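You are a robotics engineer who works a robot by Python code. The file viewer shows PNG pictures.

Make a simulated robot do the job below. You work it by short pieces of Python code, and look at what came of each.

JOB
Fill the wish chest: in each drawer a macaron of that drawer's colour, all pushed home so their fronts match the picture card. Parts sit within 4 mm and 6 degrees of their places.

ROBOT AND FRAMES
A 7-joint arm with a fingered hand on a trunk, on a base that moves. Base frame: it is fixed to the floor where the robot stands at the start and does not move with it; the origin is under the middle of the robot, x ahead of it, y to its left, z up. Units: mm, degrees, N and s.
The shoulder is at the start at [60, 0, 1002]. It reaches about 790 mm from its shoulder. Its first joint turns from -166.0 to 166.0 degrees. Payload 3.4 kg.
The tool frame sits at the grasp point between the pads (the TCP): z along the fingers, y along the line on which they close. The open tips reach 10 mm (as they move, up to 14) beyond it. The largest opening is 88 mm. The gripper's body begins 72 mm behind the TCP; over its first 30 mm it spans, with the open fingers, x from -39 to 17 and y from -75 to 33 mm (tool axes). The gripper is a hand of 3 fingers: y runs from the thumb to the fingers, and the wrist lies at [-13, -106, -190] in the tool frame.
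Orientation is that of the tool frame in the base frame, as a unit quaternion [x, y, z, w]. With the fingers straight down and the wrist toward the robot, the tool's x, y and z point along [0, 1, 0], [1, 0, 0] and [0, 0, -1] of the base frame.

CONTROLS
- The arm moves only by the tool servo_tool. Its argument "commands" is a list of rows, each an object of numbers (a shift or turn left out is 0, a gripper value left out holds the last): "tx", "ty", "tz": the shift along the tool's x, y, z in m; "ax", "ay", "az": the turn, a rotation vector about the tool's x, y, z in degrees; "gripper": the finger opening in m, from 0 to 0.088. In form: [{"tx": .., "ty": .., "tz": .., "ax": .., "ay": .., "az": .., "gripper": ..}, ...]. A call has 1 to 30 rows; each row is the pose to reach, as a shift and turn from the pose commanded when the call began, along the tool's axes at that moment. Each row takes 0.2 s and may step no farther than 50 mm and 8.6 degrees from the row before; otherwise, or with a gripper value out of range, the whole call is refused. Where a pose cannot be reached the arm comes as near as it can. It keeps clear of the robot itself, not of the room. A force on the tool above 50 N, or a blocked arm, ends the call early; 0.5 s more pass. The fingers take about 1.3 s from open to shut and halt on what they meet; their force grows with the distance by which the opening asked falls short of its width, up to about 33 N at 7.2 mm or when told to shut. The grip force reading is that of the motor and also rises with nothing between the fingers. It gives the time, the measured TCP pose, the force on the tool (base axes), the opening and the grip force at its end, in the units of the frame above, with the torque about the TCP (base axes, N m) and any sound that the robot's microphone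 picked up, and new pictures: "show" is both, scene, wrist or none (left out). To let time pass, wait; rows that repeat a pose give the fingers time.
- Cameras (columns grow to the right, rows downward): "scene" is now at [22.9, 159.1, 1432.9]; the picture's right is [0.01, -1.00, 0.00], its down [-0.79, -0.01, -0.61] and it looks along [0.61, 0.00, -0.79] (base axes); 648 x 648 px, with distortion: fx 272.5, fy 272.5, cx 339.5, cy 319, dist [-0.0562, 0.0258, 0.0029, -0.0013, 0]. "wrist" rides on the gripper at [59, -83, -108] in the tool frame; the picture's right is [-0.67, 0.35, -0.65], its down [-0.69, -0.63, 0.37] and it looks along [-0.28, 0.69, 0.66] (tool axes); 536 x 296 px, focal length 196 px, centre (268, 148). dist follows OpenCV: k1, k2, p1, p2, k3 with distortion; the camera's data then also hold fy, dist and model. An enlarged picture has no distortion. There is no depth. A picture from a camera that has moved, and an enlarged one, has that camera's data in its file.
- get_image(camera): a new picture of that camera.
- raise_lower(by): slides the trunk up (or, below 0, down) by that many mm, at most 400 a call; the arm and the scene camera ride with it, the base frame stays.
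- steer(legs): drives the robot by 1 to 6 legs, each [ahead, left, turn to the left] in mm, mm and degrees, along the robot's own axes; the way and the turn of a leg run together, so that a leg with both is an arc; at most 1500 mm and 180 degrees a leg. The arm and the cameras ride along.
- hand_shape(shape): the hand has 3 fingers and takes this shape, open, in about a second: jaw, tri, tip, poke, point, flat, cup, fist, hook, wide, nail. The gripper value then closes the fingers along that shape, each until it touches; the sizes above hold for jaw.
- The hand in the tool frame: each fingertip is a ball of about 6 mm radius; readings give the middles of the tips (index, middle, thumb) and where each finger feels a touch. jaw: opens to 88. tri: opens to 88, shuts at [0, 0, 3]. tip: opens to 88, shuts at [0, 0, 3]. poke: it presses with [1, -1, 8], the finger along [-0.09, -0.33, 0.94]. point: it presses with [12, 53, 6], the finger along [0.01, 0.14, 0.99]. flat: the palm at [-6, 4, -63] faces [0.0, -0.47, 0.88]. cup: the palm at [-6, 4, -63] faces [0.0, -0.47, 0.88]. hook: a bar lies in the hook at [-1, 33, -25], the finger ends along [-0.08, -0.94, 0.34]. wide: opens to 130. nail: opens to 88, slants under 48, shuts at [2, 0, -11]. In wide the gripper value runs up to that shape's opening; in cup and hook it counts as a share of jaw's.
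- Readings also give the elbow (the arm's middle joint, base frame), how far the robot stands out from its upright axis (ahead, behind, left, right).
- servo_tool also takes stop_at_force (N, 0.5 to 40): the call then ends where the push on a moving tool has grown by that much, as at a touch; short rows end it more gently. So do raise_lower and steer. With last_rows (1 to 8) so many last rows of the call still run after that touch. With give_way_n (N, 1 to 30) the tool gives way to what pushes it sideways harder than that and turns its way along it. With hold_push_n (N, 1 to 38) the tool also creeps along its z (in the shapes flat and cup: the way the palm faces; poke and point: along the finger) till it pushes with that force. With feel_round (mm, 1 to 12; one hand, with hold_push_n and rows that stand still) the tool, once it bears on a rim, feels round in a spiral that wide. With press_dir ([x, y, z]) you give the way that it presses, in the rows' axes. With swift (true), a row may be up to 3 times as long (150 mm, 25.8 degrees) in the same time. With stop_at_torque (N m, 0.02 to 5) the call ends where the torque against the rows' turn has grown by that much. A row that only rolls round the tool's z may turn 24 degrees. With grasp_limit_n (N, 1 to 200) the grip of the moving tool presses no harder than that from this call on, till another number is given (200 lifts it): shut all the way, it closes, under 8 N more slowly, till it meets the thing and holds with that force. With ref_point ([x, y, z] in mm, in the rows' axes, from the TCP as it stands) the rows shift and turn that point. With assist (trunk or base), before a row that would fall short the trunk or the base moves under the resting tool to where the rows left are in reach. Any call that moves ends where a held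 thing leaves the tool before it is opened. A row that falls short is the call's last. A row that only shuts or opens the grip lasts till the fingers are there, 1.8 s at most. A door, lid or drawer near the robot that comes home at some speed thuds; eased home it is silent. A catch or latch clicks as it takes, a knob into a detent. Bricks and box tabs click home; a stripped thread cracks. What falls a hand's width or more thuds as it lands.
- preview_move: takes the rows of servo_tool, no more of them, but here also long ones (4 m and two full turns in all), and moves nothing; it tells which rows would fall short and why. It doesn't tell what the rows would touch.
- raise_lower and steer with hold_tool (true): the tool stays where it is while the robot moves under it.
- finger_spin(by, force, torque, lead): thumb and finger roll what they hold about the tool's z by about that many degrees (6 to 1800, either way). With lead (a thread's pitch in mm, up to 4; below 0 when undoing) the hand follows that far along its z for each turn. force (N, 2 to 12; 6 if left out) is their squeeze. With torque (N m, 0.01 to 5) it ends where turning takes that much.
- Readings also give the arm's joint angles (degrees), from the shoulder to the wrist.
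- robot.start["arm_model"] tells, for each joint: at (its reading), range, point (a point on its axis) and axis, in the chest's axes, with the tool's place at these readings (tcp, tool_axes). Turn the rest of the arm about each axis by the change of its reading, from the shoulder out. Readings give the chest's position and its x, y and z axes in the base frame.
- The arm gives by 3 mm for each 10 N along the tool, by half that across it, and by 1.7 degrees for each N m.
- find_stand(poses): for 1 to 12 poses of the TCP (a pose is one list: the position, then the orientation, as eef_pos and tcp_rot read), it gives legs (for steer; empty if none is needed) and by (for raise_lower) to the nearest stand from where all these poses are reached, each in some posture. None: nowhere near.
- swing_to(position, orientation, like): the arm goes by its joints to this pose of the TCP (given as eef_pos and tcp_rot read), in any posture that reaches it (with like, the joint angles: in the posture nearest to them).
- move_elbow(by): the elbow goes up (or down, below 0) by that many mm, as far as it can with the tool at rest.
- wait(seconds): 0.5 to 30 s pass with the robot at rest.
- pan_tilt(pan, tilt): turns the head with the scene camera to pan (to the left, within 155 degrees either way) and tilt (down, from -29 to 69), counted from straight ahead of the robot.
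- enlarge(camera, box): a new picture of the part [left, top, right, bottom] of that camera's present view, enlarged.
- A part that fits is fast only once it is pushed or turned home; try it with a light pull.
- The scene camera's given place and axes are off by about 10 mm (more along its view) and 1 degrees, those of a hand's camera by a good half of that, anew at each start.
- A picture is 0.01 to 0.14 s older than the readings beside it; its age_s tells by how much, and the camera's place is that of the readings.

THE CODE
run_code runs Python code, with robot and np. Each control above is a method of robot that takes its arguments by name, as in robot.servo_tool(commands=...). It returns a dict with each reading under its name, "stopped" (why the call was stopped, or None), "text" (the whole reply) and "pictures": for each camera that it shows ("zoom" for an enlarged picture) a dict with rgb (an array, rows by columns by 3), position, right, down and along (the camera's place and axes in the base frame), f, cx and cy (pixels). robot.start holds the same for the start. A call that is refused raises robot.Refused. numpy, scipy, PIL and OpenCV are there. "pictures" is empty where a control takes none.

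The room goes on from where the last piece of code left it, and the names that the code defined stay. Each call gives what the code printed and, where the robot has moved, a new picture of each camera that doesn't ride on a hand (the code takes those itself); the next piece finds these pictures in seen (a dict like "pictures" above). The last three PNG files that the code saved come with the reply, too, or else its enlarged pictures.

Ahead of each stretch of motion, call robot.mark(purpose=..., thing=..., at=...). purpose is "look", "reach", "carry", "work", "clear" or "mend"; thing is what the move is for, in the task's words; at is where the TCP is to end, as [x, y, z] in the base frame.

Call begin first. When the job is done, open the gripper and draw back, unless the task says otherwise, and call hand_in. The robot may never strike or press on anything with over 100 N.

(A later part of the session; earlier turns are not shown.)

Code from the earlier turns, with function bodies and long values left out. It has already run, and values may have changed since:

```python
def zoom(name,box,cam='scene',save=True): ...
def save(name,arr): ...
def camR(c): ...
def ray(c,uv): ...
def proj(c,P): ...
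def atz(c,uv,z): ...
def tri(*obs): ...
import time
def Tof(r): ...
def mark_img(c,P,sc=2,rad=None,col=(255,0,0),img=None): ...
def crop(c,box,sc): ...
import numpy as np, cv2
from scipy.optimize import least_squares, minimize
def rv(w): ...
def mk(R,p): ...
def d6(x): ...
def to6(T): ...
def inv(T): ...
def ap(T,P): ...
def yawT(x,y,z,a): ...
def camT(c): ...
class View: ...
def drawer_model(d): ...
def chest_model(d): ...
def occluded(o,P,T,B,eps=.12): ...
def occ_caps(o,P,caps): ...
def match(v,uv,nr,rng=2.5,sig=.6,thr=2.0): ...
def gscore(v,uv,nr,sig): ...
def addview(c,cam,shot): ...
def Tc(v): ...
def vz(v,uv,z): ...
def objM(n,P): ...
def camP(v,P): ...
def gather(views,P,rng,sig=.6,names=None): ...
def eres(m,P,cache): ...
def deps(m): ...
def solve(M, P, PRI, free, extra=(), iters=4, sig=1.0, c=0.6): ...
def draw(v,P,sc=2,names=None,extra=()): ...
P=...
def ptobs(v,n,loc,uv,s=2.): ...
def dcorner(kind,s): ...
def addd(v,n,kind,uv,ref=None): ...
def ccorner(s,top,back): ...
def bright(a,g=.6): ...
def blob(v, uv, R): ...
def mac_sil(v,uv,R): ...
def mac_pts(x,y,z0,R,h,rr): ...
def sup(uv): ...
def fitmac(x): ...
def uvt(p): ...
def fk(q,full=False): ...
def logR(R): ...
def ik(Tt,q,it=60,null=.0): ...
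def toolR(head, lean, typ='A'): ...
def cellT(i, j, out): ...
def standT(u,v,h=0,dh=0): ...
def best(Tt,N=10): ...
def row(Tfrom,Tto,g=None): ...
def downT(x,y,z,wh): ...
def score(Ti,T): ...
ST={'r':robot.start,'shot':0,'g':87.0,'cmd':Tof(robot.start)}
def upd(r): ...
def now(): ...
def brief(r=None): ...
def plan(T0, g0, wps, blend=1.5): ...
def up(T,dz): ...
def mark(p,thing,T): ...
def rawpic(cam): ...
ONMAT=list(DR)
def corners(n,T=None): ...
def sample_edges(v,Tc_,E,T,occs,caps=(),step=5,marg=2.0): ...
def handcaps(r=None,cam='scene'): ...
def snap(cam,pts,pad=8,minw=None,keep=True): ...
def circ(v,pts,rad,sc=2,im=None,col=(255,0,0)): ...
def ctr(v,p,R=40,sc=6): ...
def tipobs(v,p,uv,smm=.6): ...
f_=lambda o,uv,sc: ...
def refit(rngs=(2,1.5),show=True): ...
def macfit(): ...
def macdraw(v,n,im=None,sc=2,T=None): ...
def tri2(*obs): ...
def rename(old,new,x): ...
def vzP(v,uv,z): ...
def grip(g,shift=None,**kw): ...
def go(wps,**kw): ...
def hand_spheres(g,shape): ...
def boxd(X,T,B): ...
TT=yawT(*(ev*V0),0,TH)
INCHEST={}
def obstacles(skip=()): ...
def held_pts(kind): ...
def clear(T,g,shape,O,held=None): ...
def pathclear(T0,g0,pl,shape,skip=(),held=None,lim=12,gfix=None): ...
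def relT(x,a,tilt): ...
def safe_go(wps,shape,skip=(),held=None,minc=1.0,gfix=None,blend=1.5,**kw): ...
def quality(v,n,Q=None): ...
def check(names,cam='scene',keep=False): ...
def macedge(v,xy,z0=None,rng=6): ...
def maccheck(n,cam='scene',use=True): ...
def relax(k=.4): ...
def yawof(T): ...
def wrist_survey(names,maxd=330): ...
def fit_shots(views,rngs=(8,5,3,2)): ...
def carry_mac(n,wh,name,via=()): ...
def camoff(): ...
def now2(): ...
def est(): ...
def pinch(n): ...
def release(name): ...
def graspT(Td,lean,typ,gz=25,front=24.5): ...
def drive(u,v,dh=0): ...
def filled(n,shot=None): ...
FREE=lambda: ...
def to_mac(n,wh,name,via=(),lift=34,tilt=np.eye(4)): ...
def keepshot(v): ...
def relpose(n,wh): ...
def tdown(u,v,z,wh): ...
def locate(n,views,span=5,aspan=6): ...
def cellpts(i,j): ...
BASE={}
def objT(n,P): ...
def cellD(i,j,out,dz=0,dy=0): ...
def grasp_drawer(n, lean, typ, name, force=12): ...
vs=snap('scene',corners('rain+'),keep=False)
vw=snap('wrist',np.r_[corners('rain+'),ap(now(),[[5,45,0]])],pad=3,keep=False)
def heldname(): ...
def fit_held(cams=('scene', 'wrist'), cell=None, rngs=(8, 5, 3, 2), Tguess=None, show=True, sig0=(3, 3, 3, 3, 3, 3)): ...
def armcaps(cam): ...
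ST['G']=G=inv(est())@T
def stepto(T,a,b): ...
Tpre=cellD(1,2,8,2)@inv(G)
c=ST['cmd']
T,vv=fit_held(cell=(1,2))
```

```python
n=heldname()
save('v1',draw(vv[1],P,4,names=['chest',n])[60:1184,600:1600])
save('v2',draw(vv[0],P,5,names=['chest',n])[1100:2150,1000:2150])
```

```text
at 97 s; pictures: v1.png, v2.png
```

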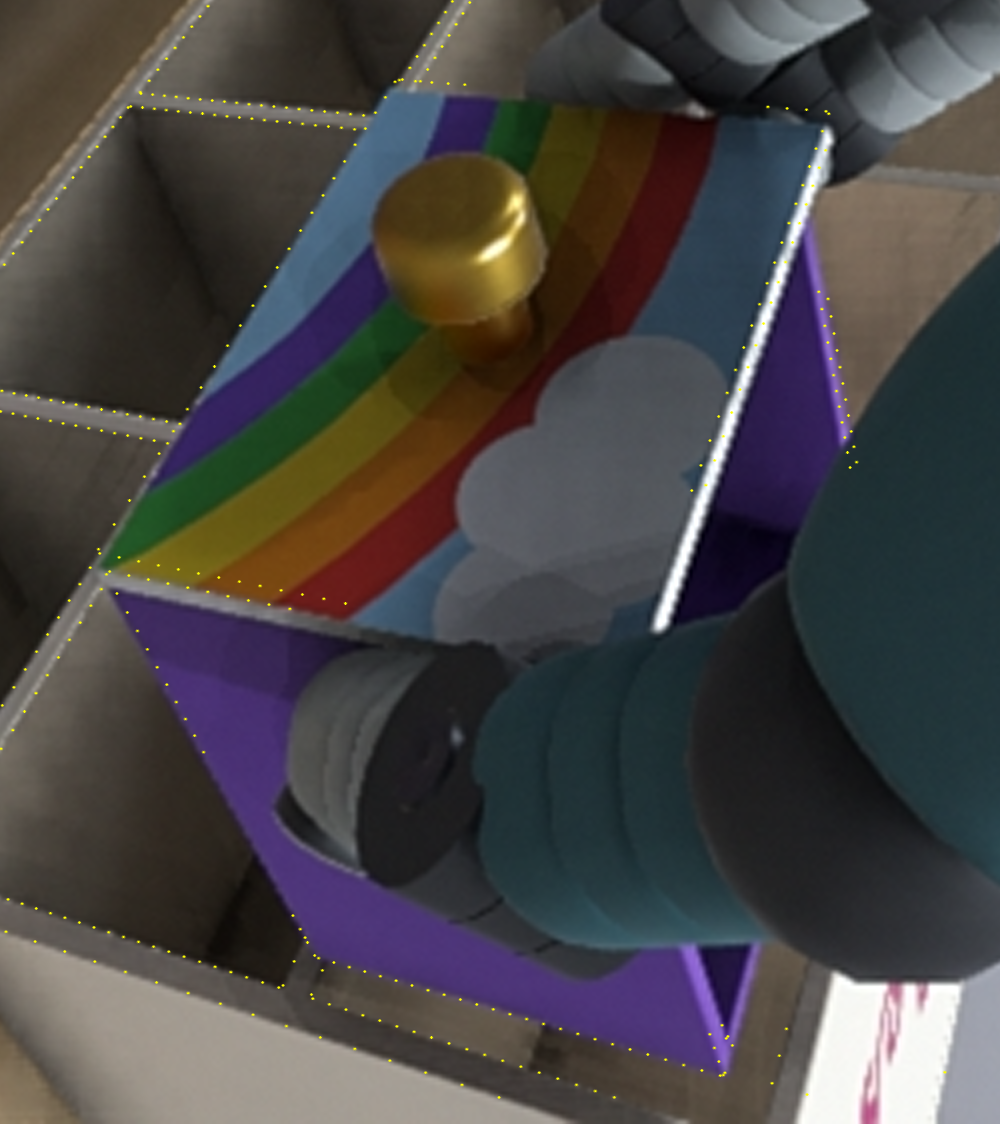

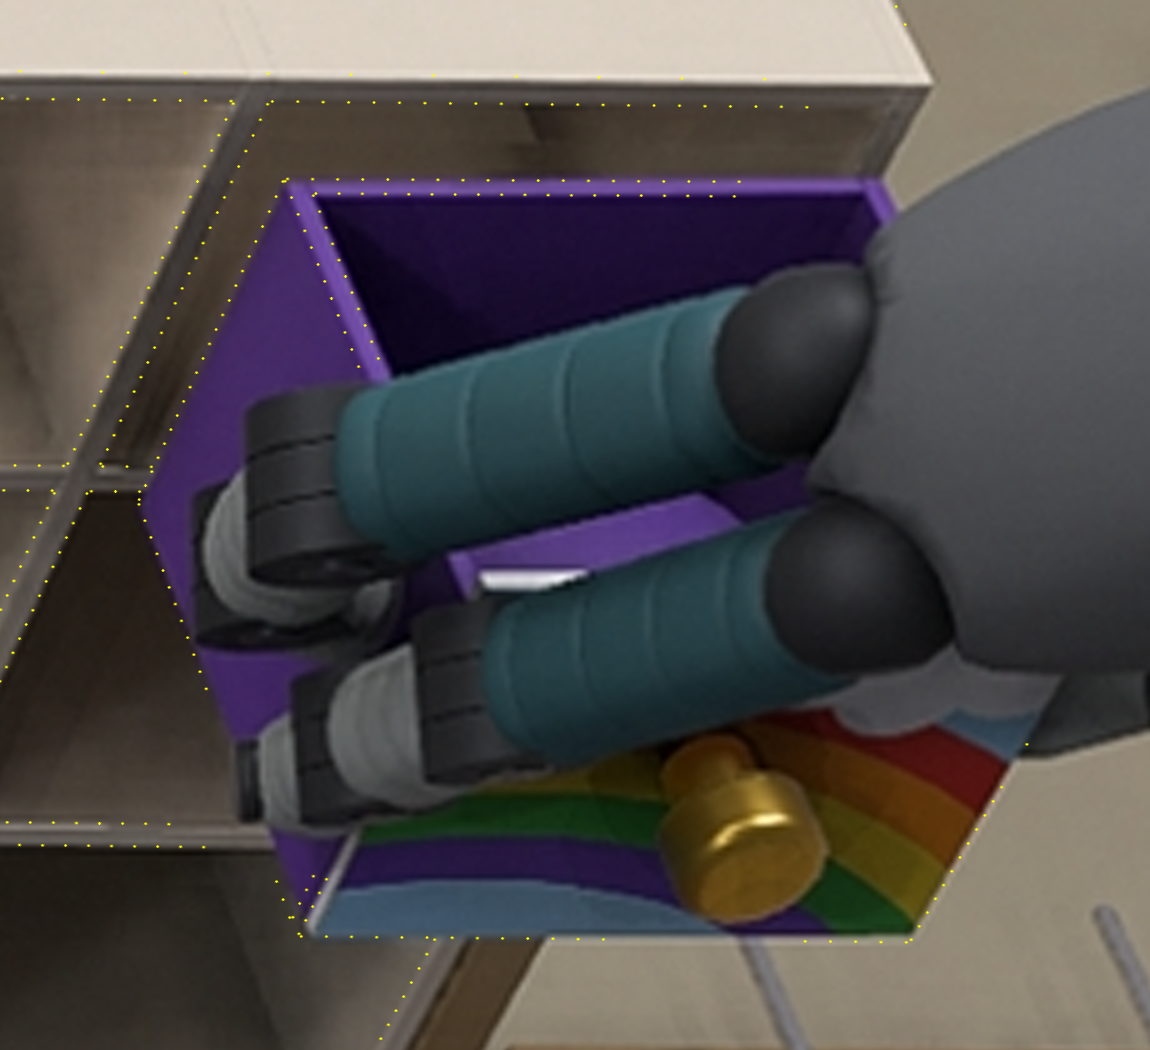

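```python
def multifit(n,views,N=24,spread=(.9,.9,.9,1.2,1.2,1.2),seed=0):
    k='d_'+n;E=objM(n,P)[0];SM=[];T0=objT(n,P)
    for v in views:
        T=camP(v,P);occ=[(objT(o,P),objM(o,P)[1]) for o in v.objs]
        ei,ss,uv,nr=sample_edges(v,T,E,T0,occ,v.caps,step=7)
        if len(ei)>8: SM.append((v,T,E[ei,0]+(E[ei,1]-E[ei,0])*ss[:,None],nr,v.f/np.linalg.norm(T0[:3,3]-T[:3,3])))
    def pj(x): To=T0@d6(x);return [v.pr(T,ap(To,X)) for v,T,X,nr,s in SM]
    u0=pj(np.zeros(6));J=[np.stack([((pj(np.eye(6)[j]*.01)[i]-u0[i])*SM[i][3]).sum(1)/.01 for j in range(6)],1) for i in range(len(SM))];JJ=np.vstack(J)
    rg=np.random.default_rng(seed);res=[]
    for t in range(N):
        x=rg.normal(size=6)*spread*(t>0)
        for mm in (1.2,.8,.5,.35):
            off=[];ok=[];cs=[]
            for (v,T,X,nr,s),uv in zip(SM,pj(x)):
                r=max(1.5,mm*s);o,k_,g=match(v,uv,nr,r,.6 if r<3 else 1.);off.append(o);ok.append(k_);cs.append(np.full(len(o),max(.5,r/3)))
            off,ok,cs=map(np.concatenate,(off,ok,cs));d=np.zeros(6)
            for _ in range(3):
                w=ok/(1+((off-JJ@d)/cs)**2);d=np.linalg.solve(JJ.T@(JJ*w[:,None])+np.eye(6)*.3,JJ.T@(w*off))
            x=x+d
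        sc=(ok*np.exp(-.5*((off-JJ@d)/.6)**2)).mean();res.append((sc,x))
    res.sort(key=lambda r:-r[0]);P[k]=to6(inv(BASE[n])@T0@d6(res[0][1]))
    return [round(r[0],2) for r in res[:8]]
def fit_held(cams=('scene','wrist'),cell=None,Tguess=None,show=True,views=None,spread=(.9,.9,.9,1.2,1.2,1.2),N=24):
    n=heldname();BASE[n]=est()@ST['G'] if Tguess is None else Tguess;P['d_'+n]=np.zeros(6)
    c=corners(n)
    if views is None:
        views=[]
        for cam in cams:
            sets=[c] if cell is None else ([np.r_[c,cellpts(*cell)]] if cam=='scene' else [c,corners('chest')])
            for pts in sets:
                v=snap(cam,pts,pad=4,keep=False)
                if v is not None: v.objs=['chest',n]+list(ONMAT)+['in_'+k for k in INCHEST];v.caps=v.caps+armcaps(cam);keepshot(v);views.append(v)
    ks=list({('shot',v.cam,v.shot) for v in views});pri={k:(np.zeros(6),[.6,.6,.6,.15,.15,.15]) for k in ks};pri['d_'+n]=(np.zeros(6),[5]*6)
    for rng in (6,4,2.5,1.5):
        M=[]
        for v in views: M+=gather([v],P,rng if v.cam=='wrist' else max(1.5,rng*.55),sig=max(.6,rng/6),names=['chest'])
        if M: solve(M,P,pri,ks,iters=2,c=max(.6,rng/4))
    sc=multifit(n,views,N,spread)
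    for rng in (2,1.5):
        M=gather(views,P,rng,names=['chest',n]);sd,r=solve(M,P,pri,ks+['d_'+n],iters=2)
    T=objT(n,P)
    print('held',P['d_'+n],'sd',sd['d_'+n],'scores',sc[:5],'fit',[(v.cam[0],quality(v,n),quality(v,'chest')) for v in views]);print('   shots',[(k[1],P[k]) for k in ks])
    if cell is not None:
        X=inv(cellT(*cell,0))@T;print('   in cell frame',to6(X),'back edge y,z',ap(X,[-26.9,0,18.6])[1:]-[0,18.6])
    if show:
        ims=[draw(v,P,1,names=['chest',n]) for v in views];sc=[i for i,v in zip(ims,views) if v.cam=='scene'];wr=[i for i,v in zip(ims,views) if v.cam=='wrist'][:2]
        while len(wr)<2: wr.append(np.zeros((296,536,3),np.uint8))
        W=np.pad(np.vstack(wr),((0,56),(0,0),(0,0)));save('v1',np.hstack(sc+[W]))
    return T,views
t=time.time();T,vv=fit_held(cell=(1,2));print(time.time()-t)
save('v2',draw(vv[1],P,4,names=['chest',n])[60:1184,600:1600])
```

```text
held [-0.02  0.91  1.75  1.04 -0.28  0.09] sd [0.14 0.08 0.12 0.14 0.15 0.11] scores [np.float64(0.73), np.float64(0.71), np.float64(0.7), np.float64(0.67), np.float64(0.65)] fit [('s', (0.93, 74), (0.82, 382)), ('w', (0.78, 112), (0.98, 173)), ('w', (0.79, 87), (0.93, 168))]
   shots [('scene', array([-0.25,  0.2 ,  0.02,  0.04, -0.01, -0.02])), ('wrist', array([ 1.14, -0.55,  0.7 ,  0.02, -0.01,  0.06]))]
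   in cell frame [ 7.68  0.23  2.54  0.85 -0.28  0.36] back edge y,z [-0.22  2.41]
3.4131526947021484
at 97 s; pictures: v1.png, v2.png
```

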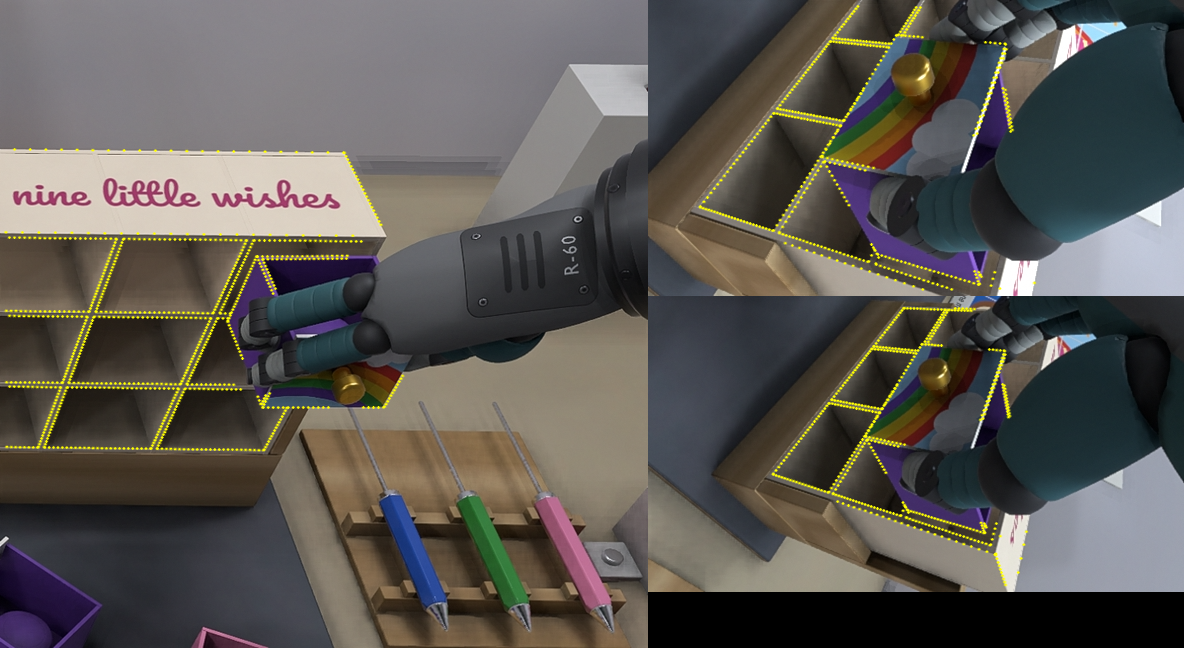

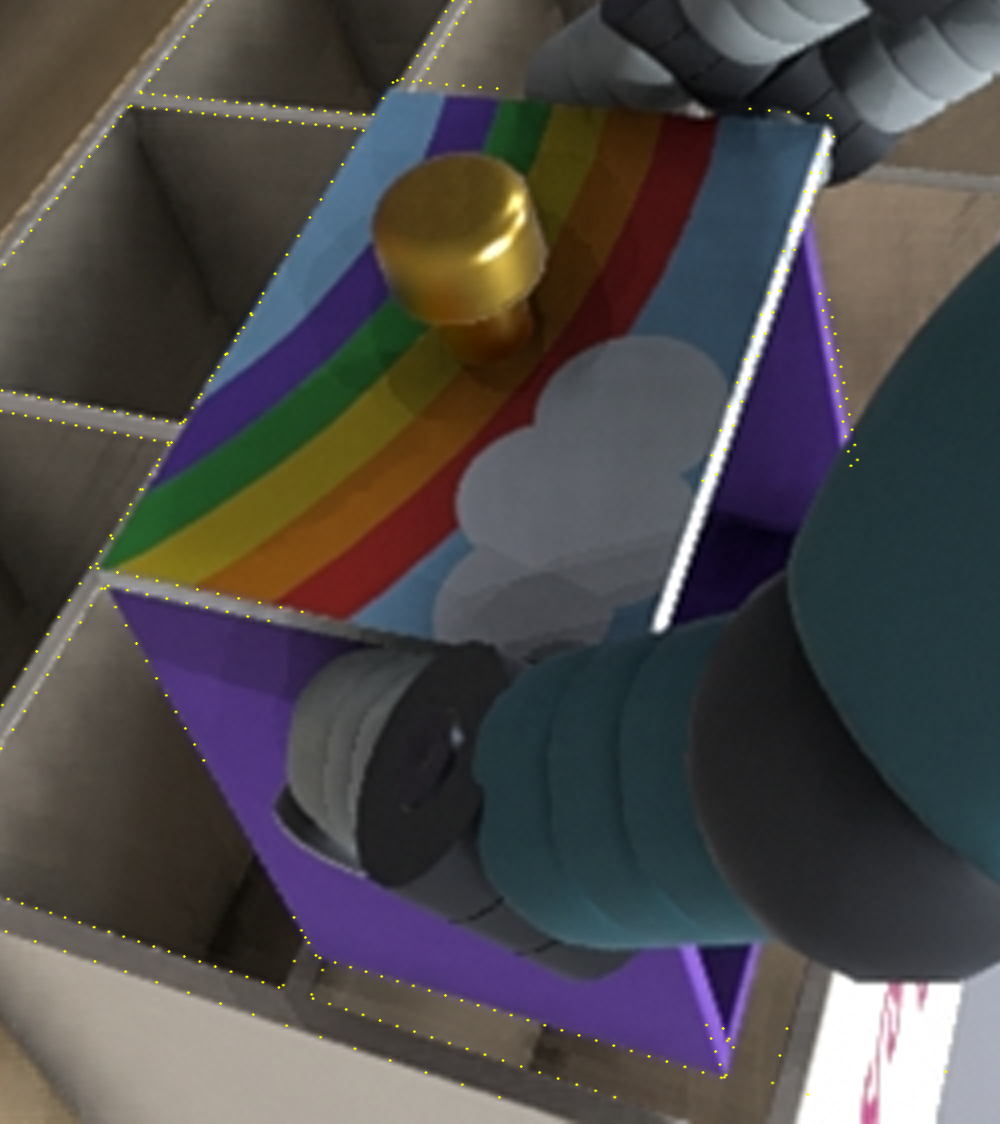

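```python
W,L,H,t_,Wp,tp,z0,z1=P['ddim'];l=L/2
pw=[((l+tp,-Wp/2,0),(389,91)),((l+tp,-Wp/2,z1),(823,126)),((l+tp,Wp/2,0),(102,568)),((l,W/2,0),(108,586)),((-l,W/2,0),(314,958)),((-l,W/2,H),(725,1075))]
psn=[((-l,-W/2,H),(283,179)),((-l,-W/2,0),(142,503)),((-l,W/2,H),(877,177)),((l+tp,-Wp/2,0),(312,935)),((l+tp,Wp/2,0),(911,935))]
def fr(x,use):
    To=T@d6(x);r=[]
    if 'w' in use: r+=[vv[1].pr(camP(vv[1],P),ap(To,X))[0]-f_((150,15),uv,4) for X,uv in pw]
    if 's' in use: r+=[vv[0].pr(camP(vv[0],P),ap(To,X))[0]-f_((200,220),uv,5) for X,uv in psn]
    return np.concatenate(r)
print(fr(np.zeros(6),'ws'))
for use in ('w','ws'):
    so=least_squares(fr,np.zeros(6),args=(use,));X=inv(cellT(1,2,0))@T@d6(so.x);print(use,to6(X),ap(X,[-26.9,0,18.6]),so.fun)
print(vv[1].f,vv[0].f)
```

```text
[ 1.07 -2.84  2.03 -2.75 -2.17 -0.3  -1.26 -0.17  0.61 -0.35 -0.13  0.86  0.13  0.47 -0.84  0.74  2.41  0.25  0.01  0.69  1.91  0.31]
w [ 5.7  -0.41  1.43  1.61 -0.41 -0.27] [-21.34  -0.8   19.83] [ 0.41 -0.07 -0.09 -0.69 -0.26  0.1   0.54  0.23  0.41  0.44 -0.95 -0.05]
ws [ 6.85  0.22  2.12  1.34 -0.45 -0.05] [-20.19  -0.19  20.5 ] [ 0.67 -1.19  1.19 -1.41 -1.28  0.39 -0.43  0.54  0.21  0.85 -0.47  1.24 -1.5   0.13 -1.58  0.46  1.25 -0.36 -1.6  -0.04  0.82 -0.57]
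467.0 1538.0
at 97 s; pictures: none, as the robot has not moved
```

```python
def finger_gap(Ttool):
    # distance of the fingers from the chest's face
    Tc_=inv(objT('chest',P))@Ttool;t=ap(Tc_,ST['r']['fingertips'])[:,0]-6.2
    X,R,K=hand_spheres(52,'jaw');x=ap(Tc_,X)[:,0]-R
    return min(t.min(),x[K=='f'].min())
def insert(T,cell,name,dz=1.9,gap=2.2,F=5,fix=None):
    # T: measured pose of the drawer
    e=est();G=inv(e)@T;ST['G']=G;ST['cmd']=e;out0=(inv(cellT(*cell,0))@T)[0,3]
    tool=lambda o:cellD(*cell,o,dz)@(np.eye(4) if fix is None else d6(fix))@inv(G)
    o1=-30-(finger_gap(tool(-30))-gap);print('insert to',round(o1,1))
    os_=[out0-1.5,out0-4]+list(np.linspace(out0-4,o1,int(np.ceil((out0-4-o1)/4.8))+1)[1:])
    rows=[row(e,tool(o)) for o in os_];mark('work',name,tool(o1))
    pv=robot.preview_move(commands=rows)['text'];assert 'every row is in reach' in pv,pv
    r=upd(robot.servo_tool(commands=rows,stop_at_force=F));brief()
    ST['cmd']=est() if r['stopped'] else tool(o1)
    print('drawer by the readings',to6(inv(cellT(*cell,0))@est()@G));return r
X=to6(inv(cellT(1,2,0))@T);X[3]=1.1;X[5]=.2;T=cellT(1,2,0)@d6(X)
insert(T,(1,2),'rainbow drawer')
T,vv=fit_held(cell=(1,2))
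```

```text
insert to -30.9
t 99.4 pos [690.0, -67.1, 968.6] F [-0.3, 0.9, 0.5] w 52.5 gf 12.1 q [46.1, 42.1, 17.2, 62.9, 37.5, 78.2, -144.0] stop None
    fingertips: [[4.6, 31.8, 7.4], [-10.8, 29.4, 3.7], [0.5, -29.1, 2.2]]
    touch: [[5.3, 26.7, 5.6], [-10.2, 26.8, 4.5], [0.1, -24.9, 2.7]]
    joints allow a turn about the tool's z of: [120.0, -60.0]
drawer by the readings [-30.25  -0.11   3.14   0.13   0.25  -0.36]
held [-0.39 -0.51 -2.32 -1.68  0.02  0.66] sd [0.15 0.23 0.16 0.26 0.23 0.28] scores [np.float64(0.66), np.float64(0.54), np.float64(0.53), np.float64(0.51), np.float64(0.47)] fit [('s', (0.92, 24), (0.87, 381)), ('w', (0.66, 87), (0.95, 175)), ('w', (0.67, 66), (0.89, 247))]
   shots [('scene', array([-0.39, -0.26, -0.  ,  0.05, -0.05,  0.08])), ('wrist', array([ 0.43, -0.12,  0.07, -0.15, -0.15,  0.08]))]
   in cell frame [-30.65  -0.61   0.82  -1.55   0.27   0.3 ] back edge y,z [-0.24  0.94]
at 99 s; pictures: scene, v1.png
```

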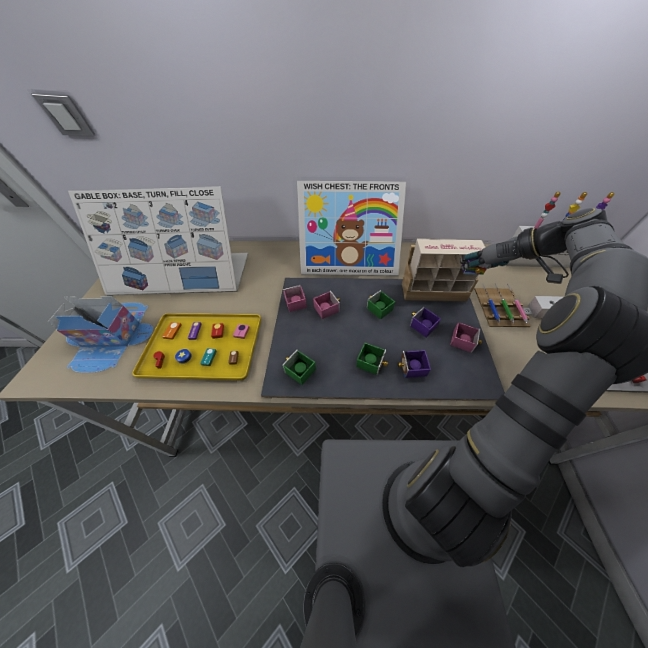

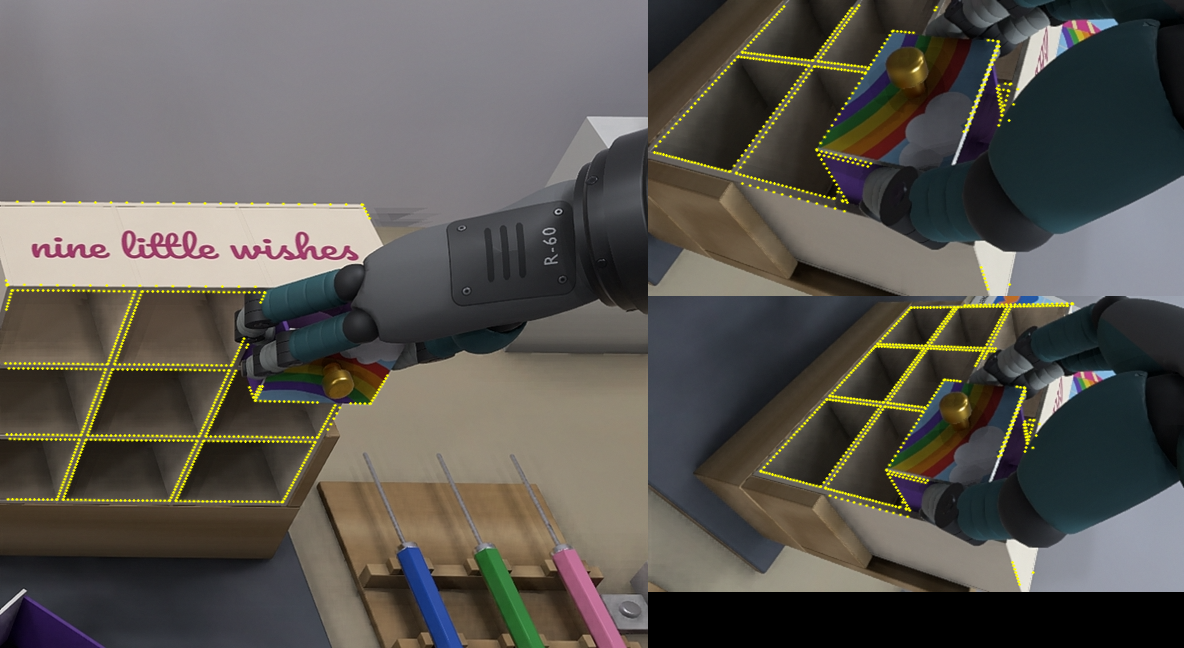

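```python
def backoff(cell,name,d=28,gopen=64,gpush=24):
    c=ST['cmd'];ax=objT('chest',P)[:3,0]
    def sh(s): T=c.copy();T[:3,3]+=ax*s;return T
    pl=[(c,gopen),(c,gopen),(sh(9),gopen),(sh(21),gopen),(sh(d),gopen-4),(sh(d),46),(sh(d),33),(sh(d),gpush)][0:]
    ST['g']=52;cl=pathclear(c,52,pl,'jaw');print(cl);assert all(v[0]>0 for v in cl.values())
    mark('work',name,sh(d));upd(robot.servo_tool(commands=[row(c,T,g) for T,g in pl]));ST['g']=gpush;ST['cmd']=sh(d);brief()
backoff((1,2),'rainbow drawer')
T,vv=fit_held(cell=(1,2),Tguess=cellD(1,2,-30.6),spread=(1,.4,1,.4,3,.8))
print('tips in cell frame',ap(inv(cellT(1,2,0)@d6([-26.93,0,0,0,0,0]))@est(),ST['r']['fingertips']))
```

```text
{'chest': (3.4, 'f', 0)}
t 104.2 pos [663.9, -75.1, 967.4] F [-0.2, 0.2, -0.5] w 24.5 gf 0.0 q [49.7, 36.2, 17.7, 72.5, 38.9, 76.9, -148.0] stop None
    mean force: [-0.04, -0.19, -0.02]
    fingertips: [[5.2, 16.9, 2.5], [-8.8, 17.3, 2.8], [-0.1, -17.3, 1.8]]
    joints allow a turn about the tool's z of: [120.0, -80.0]
held [ 0.36  0.62  0.03  0.13 -0.28 -0.47] sd [0.15 0.17 0.13 0.13 0.24 0.21] scores [np.float64(0.84), np.float64(0.84), np.float64(0.84), np.float64(0.84), np.float64(0.84)] fit [('s', (0.81, 52), (0.85, 419)), ('w', (0.91, 82), (0.95, 204)), ('w', (0.93, 56), (0.93, 236))]
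   shots [('wrist', array([ 0.24, -0.6 ,  0.14, -0.11, -0.13,  0.22])), ('scene', array([-0.63, -0.16, -0.25,  0.05, -0.03,  0.09]))]
   in cell frame [-30.24   0.62   0.03   0.13  -0.28  -0.47] back edge y,z [ 0.8 -0.1]
tips in cell frame [[ 49.77 -15.15  20.32]
 [ 37.86 -15.8   27.65]
 [ 44.94  18.96  23.66]]
at 104 s; pictures: scene, v1.png
```

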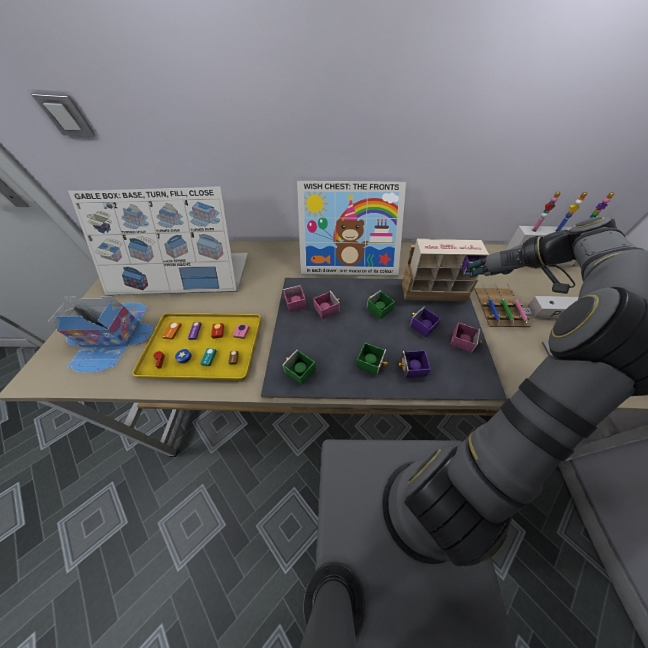

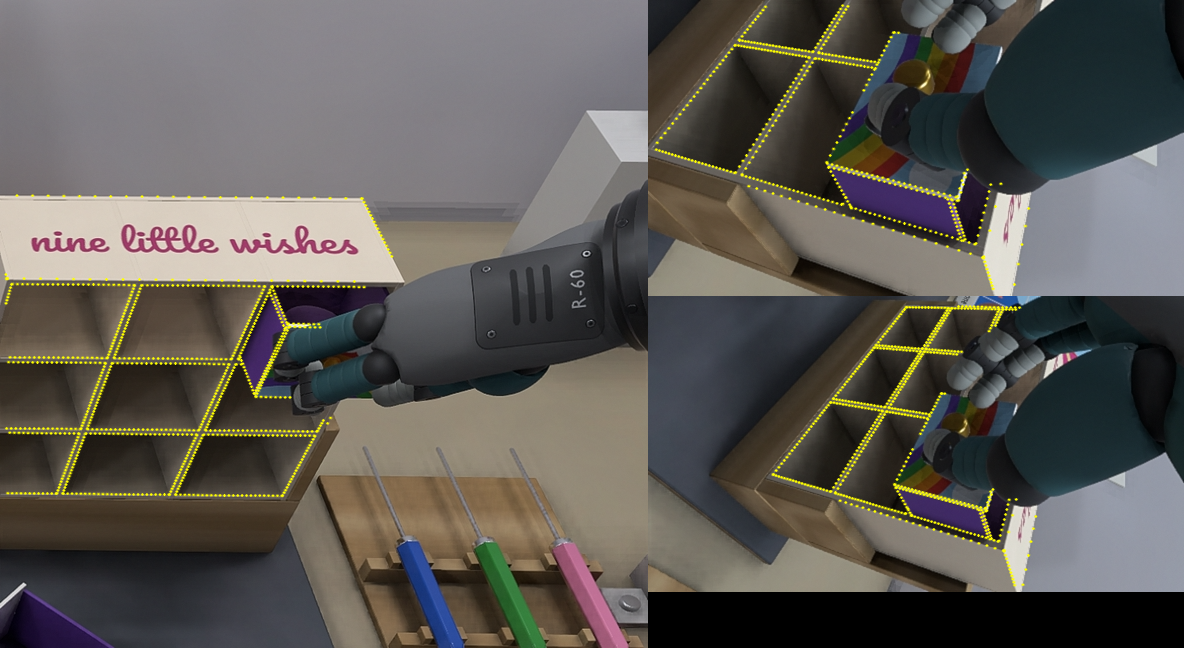

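```python
def cellF(cell): return cellT(*cell,0)@d6([-P['ddim'][1]/2,0,0,0,0,0])
def push(cell,name,over=1.5,F=4):
    e=est();tp_=ap(inv(cellF(cell))@e,ST['r']['fingertips']);d=tp_[:,0].min()-4.3+over;ax=objT('chest',P)[:3,0]
    def sh(s): T=e.copy();T[:3,3]-=ax*s;return T
    ss=list(np.linspace(0,d-5,int(np.ceil((d-5)/4.9))+1)[1:])+[d-2.5,d-1,d]
    cl=pathclear(e,ST['g'],[(sh(d-4),ST['g'])],'jaw');print(cl);assert all(v[0]>0.5 for v in cl.values())
    mark('work',name,sh(d));r=upd(robot.servo_tool(commands=[row(e,sh(s)) for s in ss],stop_at_force=F));brief()
    ST['cmd']=est() if r['stopped'] else sh(d)
    print('tips in cell frame',ap(inv(cellF(cell))@est(),ST['r']['fingertips']).ravel(),'push',np.array(r['ft_force'])@ax)
push((1,2),'rainbow drawer')
vs=snap('scene',cellpts(1,2),keep=False);vw=snap('wrist',cellpts(1,2),keep=False,pad=3)
save('v1',np.vstack([cv2.resize(vs.rgb[170:470,50:586],None,fx=2,fy=2,interpolation=cv2.INTER_CUBIC),cv2.resize(vw.rgb,None,fx=2,fy=2,interpolation=cv2.INTER_CUBIC)]))
```

```text
{'chest': (3.8, 'f', 0)}
t 106.8 pos [695.6, -65.1, 968.8] F [-1.0, -0.6, -0.4] w 23.4 gf 0.0 q [45.3, 43.7, 17.4, 60.1, 37.0, 78.5, -142.9] stop None
    fingertips: [[5.2, 18.1, 2.9], [-8.7, 16.6, 2.3], [0.0, -19.3, 2.4]]
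    touch: [-, [-11.3, 14.5, 8.9], -]
    joints allow a turn about the tool's z of: [120.0, -50.0]
tips in cell frame [ 16.03 -16.54  21.24   4.63 -15.26  29.26  11.11  20.77  24.32] push 1.1304784856786445
at 107 s; pictures: scene, v1.png
```

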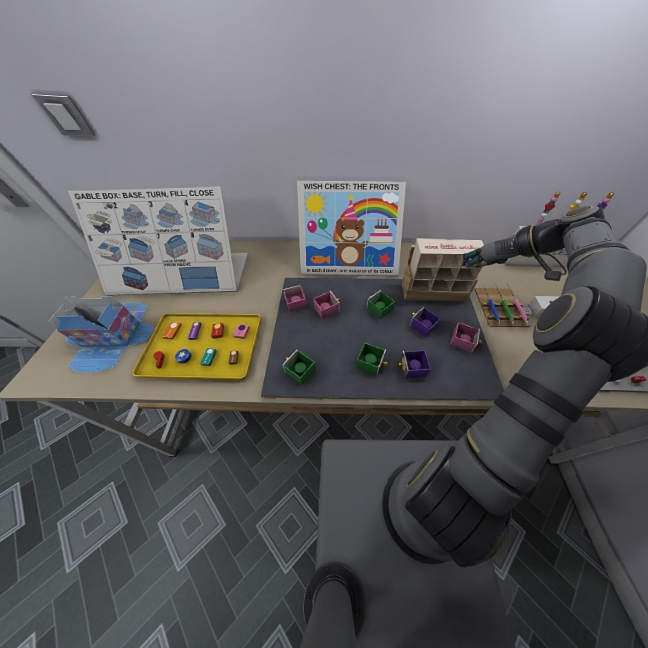

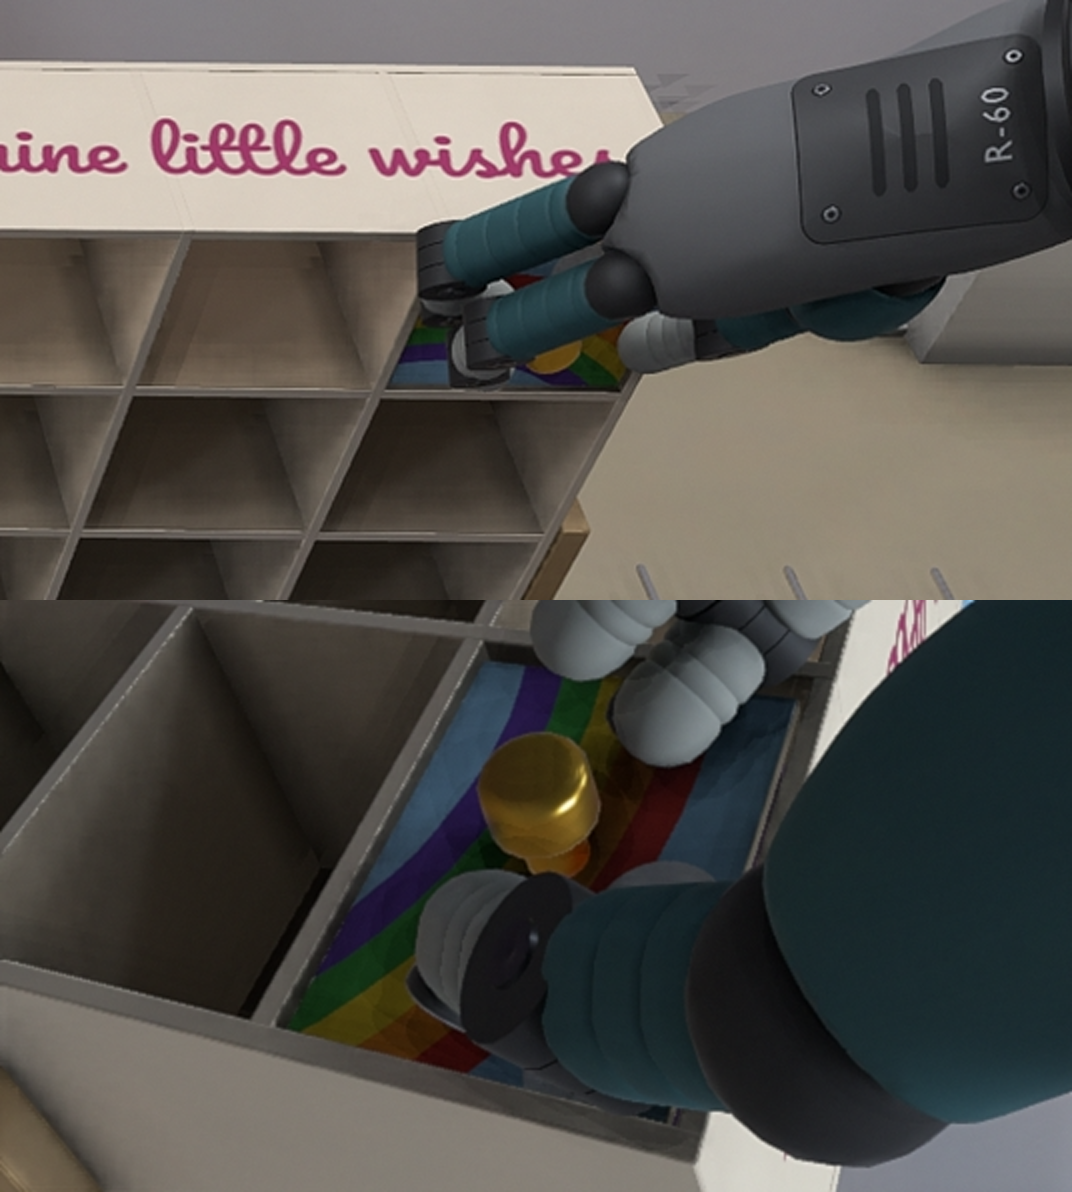

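```python
def depth(cell,guess=-57,show=False,cams=('scene','wrist')):
    n=heldname()+'d%d%d'%(cell[0]+1,cell[1]);BASE[n]=cellD(*cell,guess);P['d_'+n]=np.zeros(6);views=[]
    for cam in cams:
        for pts in ([cellpts(*cell)] if cam=='scene' else [cellpts(*cell),corners('chest')]):
            v=snap(cam,pts,pad=4,keep=False)
            if v is not None: v.objs=['chest',n]+list(ONMAT)+['in_'+k for k in INCHEST if np.linalg.norm(INCHEST[k][:3,3]-BASE[n][:3,3])>20];v.caps=v.caps+armcaps(cam);keepshot(v);views.append(v)
    ks=list({('shot',v.cam,v.shot) for v in views});pri={k:(np.zeros(6),[.6,.6,.6,.15,.15,.15]) for k in ks};pri['d_'+n]=(np.zeros(6),[5,.6,.02,.02,.02,.6])
    for rng in (6,4,2.5,1.5):
        M=[]
        for v in views: M+=gather([v],P,rng if v.cam=='wrist' else max(1.5,rng*.55),sig=max(.6,rng/6),names=['chest'])
        if M: solve(M,P,pri,ks,iters=2,c=max(.6,rng/4))
    best_=[]
    for dx in np.arange(-2,3.1,.5):
        P['d_'+n]=np.array([dx,0,0,0,0,0.])
        for rng in (3,2):
            M=gather(views,P,rng,names=[n])
            if M: solve(M,P,pri,['d_'+n],iters=2)
        q=[quality(v,n) for v in views];best_.append((sum(a*b for a,b in q),P['d_'+n].copy(),q))
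    s,x,q=max(best_,key=lambda b:b[0]);P['d_'+n]=x
    print(cell,'front stands',round(guess+x[0]+P['ddim'][1]+P['ddim'][5],2),'mm out of the face; y,yaw',x[[1,5]],q)
    if show: save('v1',np.vstack([draw(views[0],P,2,names=['chest',n])[340:940,100:1172],draw(views[1],P,2,names=['chest',n])]))
    return views
depth((1,2))
ax=objT('chest',P)[:3,0];c=ST['cmd']
def sh(s): T=c.copy();T[:3,3]-=ax*s;return T
r=upd(robot.servo_tool(commands=[row(c,sh(s)) for s in (1,2,2,2)],stop_at_force=4));brief();ST['cmd']=est() if r['stopped'] else sh(2)
print('tips',ap(inv(cellF((1,2)))@est(),ST['r']['fingertips']).ravel())
depth((1,2),show=True);
```

```text
(1, 2) front stands 0.13 mm out of the face; y,yaw [-0.19  0.13] [(0.5, 24), (0.78, 74), (0.75, 40)]
t 108.4 pos [697.8, -66.4, 968.6] F [-4.3, -1.8, -0.7] w 23.1 gf 0.1 q [45.3, 43.9, 17.4, 59.7, 36.8, 78.8, -142.8] stop stopped in row 4: the force on the tool changed by as much as was asked; the commanded pose now lies on the row's line, as far along as the tool got
    mean force: [-5.24, -1.83, -0.49]
    fingertips: [[5.2, 18.1, 2.9], [-8.6, 18.1, 3.1], [0.0, -19.3, 2.4]]
    touch: [-, [-12.8, 16.4, 8.8], -]
    joints allow a turn about the tool's z of: [120.0, -50.0]
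    stopped in row 4: the force on the tool changed by as much as was asked; the commanded pose now lies on the row's line, as far along as the tool got
tips [ 15.24 -15.14  20.4    3.52 -15.39  27.68  10.25  22.16  23.5 ]
(1, 2) front stands 0.2 mm out of the face; y,yaw [-0.21  0.2 ] [(0.54, 24), (0.85, 47), (0.81, 27)]
at 108 s; pictures: scene, v1.png
```

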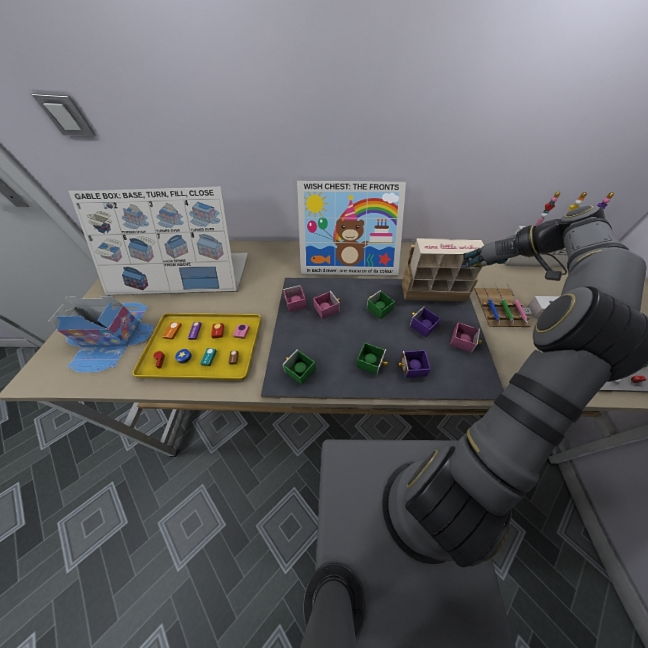

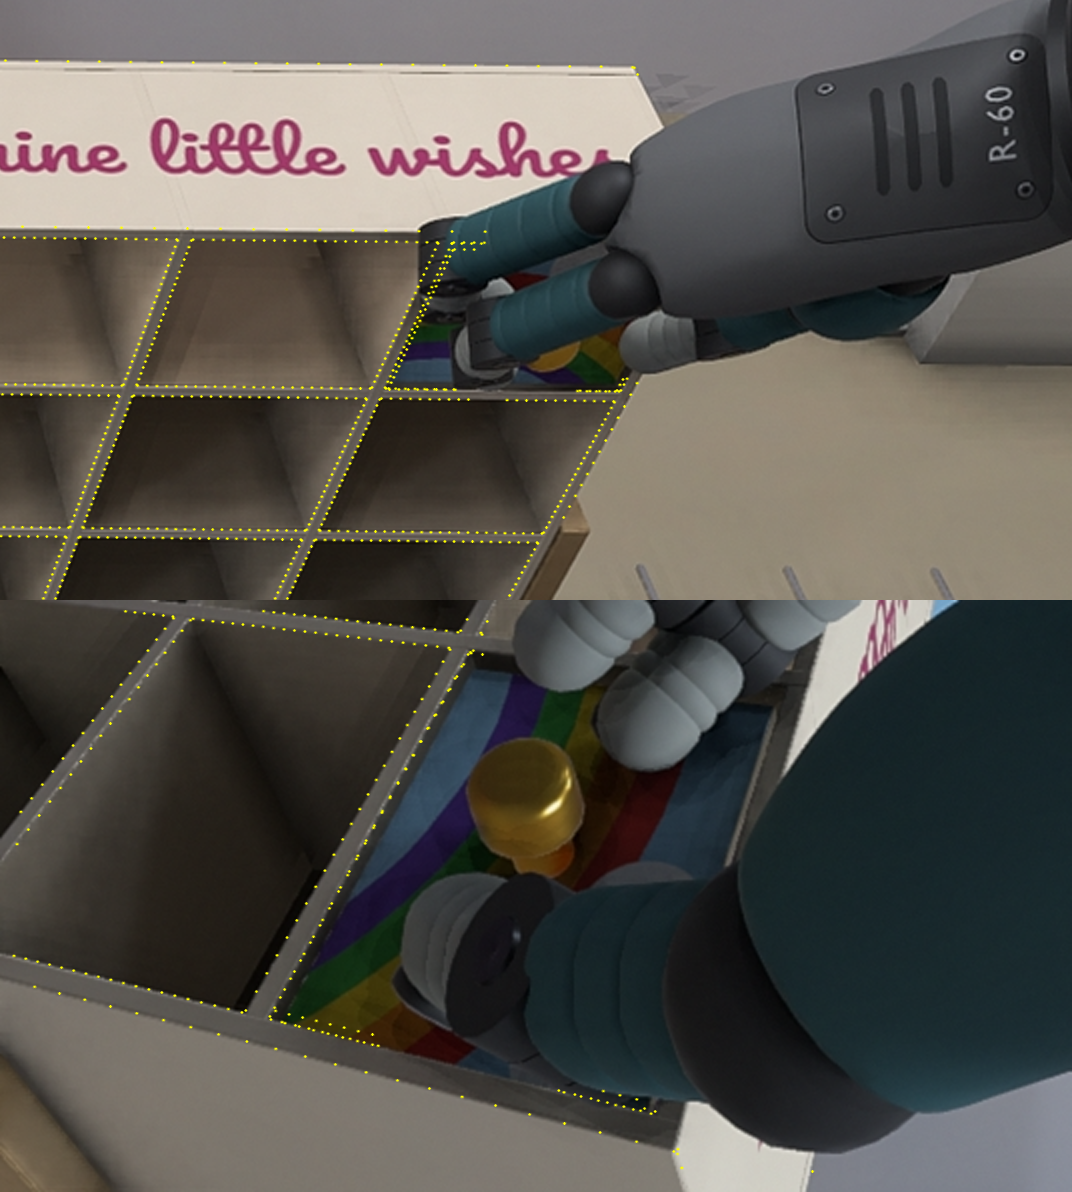

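```python
def home(cell,n):
    INCHEST[n]=cellD(*cell,-57.7);BASE['in_'+n]=INCHEST[n];P['d_in_'+n]=np.zeros(6)
def out(T,s): T=T.copy();T[:3,3]+=objT('chest',P)[:3,0]*s;return T
def yawed(T,a,p): return mk(rv([0,0,a])@T[:3,:3],p)
def tp3(u,v,z): return ap(TT,[v,u,z])
def to_drawer(n,lean,typ,name,via=(),back=30,dry=False,hov=36):
    Tg=graspT(objT(n,P),lean,typ);c=ST['cmd'];g=ST['g']
    w=([(out(c,back*.5),g,16),(out(c,back),g,28)] if back else [])+[(T,g2,45) for T,g2 in via]+[(up(Tg,hov+30),72,45),(up(Tg,hov),72,22)]
    if dry:
        pl=go(w,dry=True);print(pathclear(c,g,pl,'jaw',lim=25));return
    mark('reach',name,Tg);safe_go(w,'jaw',minc=-6.5 if back else 3)
def look_drawer(n):
    vs=snap('scene',corners(n),keep=False);vw=snap('wrist',corners(n),pad=3,keep=False);vs.caps+=armcaps('scene');keepshot(vs);keepshot(vw)
    locate(n,[vw],span=2.5,aspan=4)
    print('scene fit',quality(vs,n));save('v1',np.hstack([draw(vs,P,1)[28:620,124:524],draw(vw,P,2)]))
home((1,2),'rain')
to_drawer('purM+',30,'A','purple drawer',dry=True)
```

```text
22 rows; every row is in reach
fingertips at the last pose, as now bent (base frame): [[611.0, 32.0, 866.0], [606.0, 22.0, 873.0], [577.0, 46.0, 868.0]]
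{'purM+': (16.1, 'f', 21), 'in_rain': (0.2, 'f', 0), 'chest': (3.0, 'f', 0)}
at 108 s; pictures: scene
```

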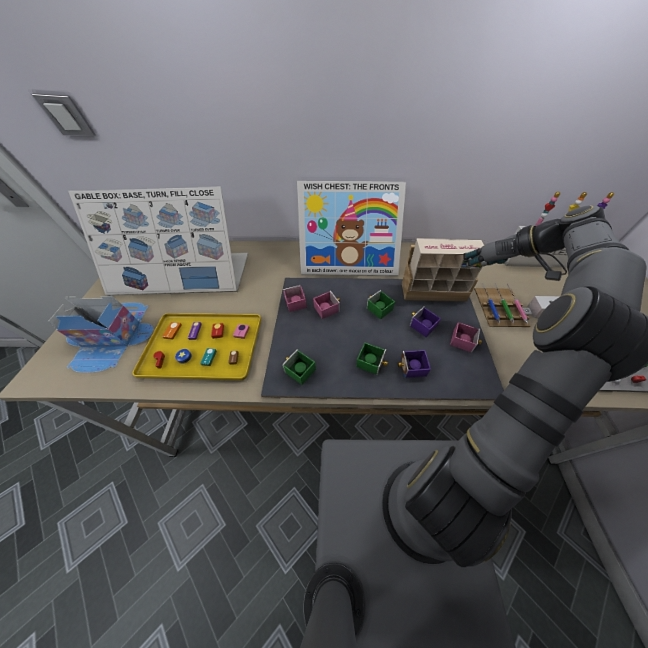

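```python
def to_drawer(n,lean,typ,name,via=(),back=30,dry=False,hov=36):
    Tg=graspT(objT(n,P),lean,typ);c=ST['cmd'];g=ST['g']
    w=([(out(c,back*.5),g,16),(out(c,back),g,28)] if back else [])+[(T,g2,45) for T,g2 in via]+[(up(Tg,hov+25),72,45),(up(Tg,hov),72,22)]
    pl=plan(c,g,w);k=2 if back else 0
    cl=pathclear(pl[k][0],pl[k][1],pl[k+1:],'jaw',lim=25);print(len(pl),'rows',cl)
    if dry: go(w,dry=True);return
    assert all(v[0]>6 for v in cl.values())
    mark('reach',name,Tg);go(w)
to_drawer('purM+',30,'A','purple drawer')
look_drawer('purM+')
```

```text
22 rows {'purM+': (16.1, 'f', 18), 'in_rain': (19.2, 'f', 0), 'chest': (20.7, 'f', 7)}
22 rows; err [ 0.21 -0.61  0.24 -0.27  0.04 -0.18]  vs tracked [-0.5   0.48  0.01  0.01 -0.26  0.2 ]
t 114.3 pos [594.0, 37.4, 870.9] F [0.3, 1.0, -0.5] w 71.2 gf 0.0 q [-55.3, 50.1, -62.1, 97.2, -4.7, 49.1, 44.6] stop None
    fingertips: [[5.5, 41.6, 3.1], [-8.9, 42.0, 3.3], [-0.3, -42.4, 2.5]]
    joints allow a turn about the tool's z of: [80.0, -150.0]
purM+ moved [ 0.32 -0.19  0.09] [(0.89, 200)]
scene fit (0.11, 152)
at 114 s; pictures: scene, v1.png
```

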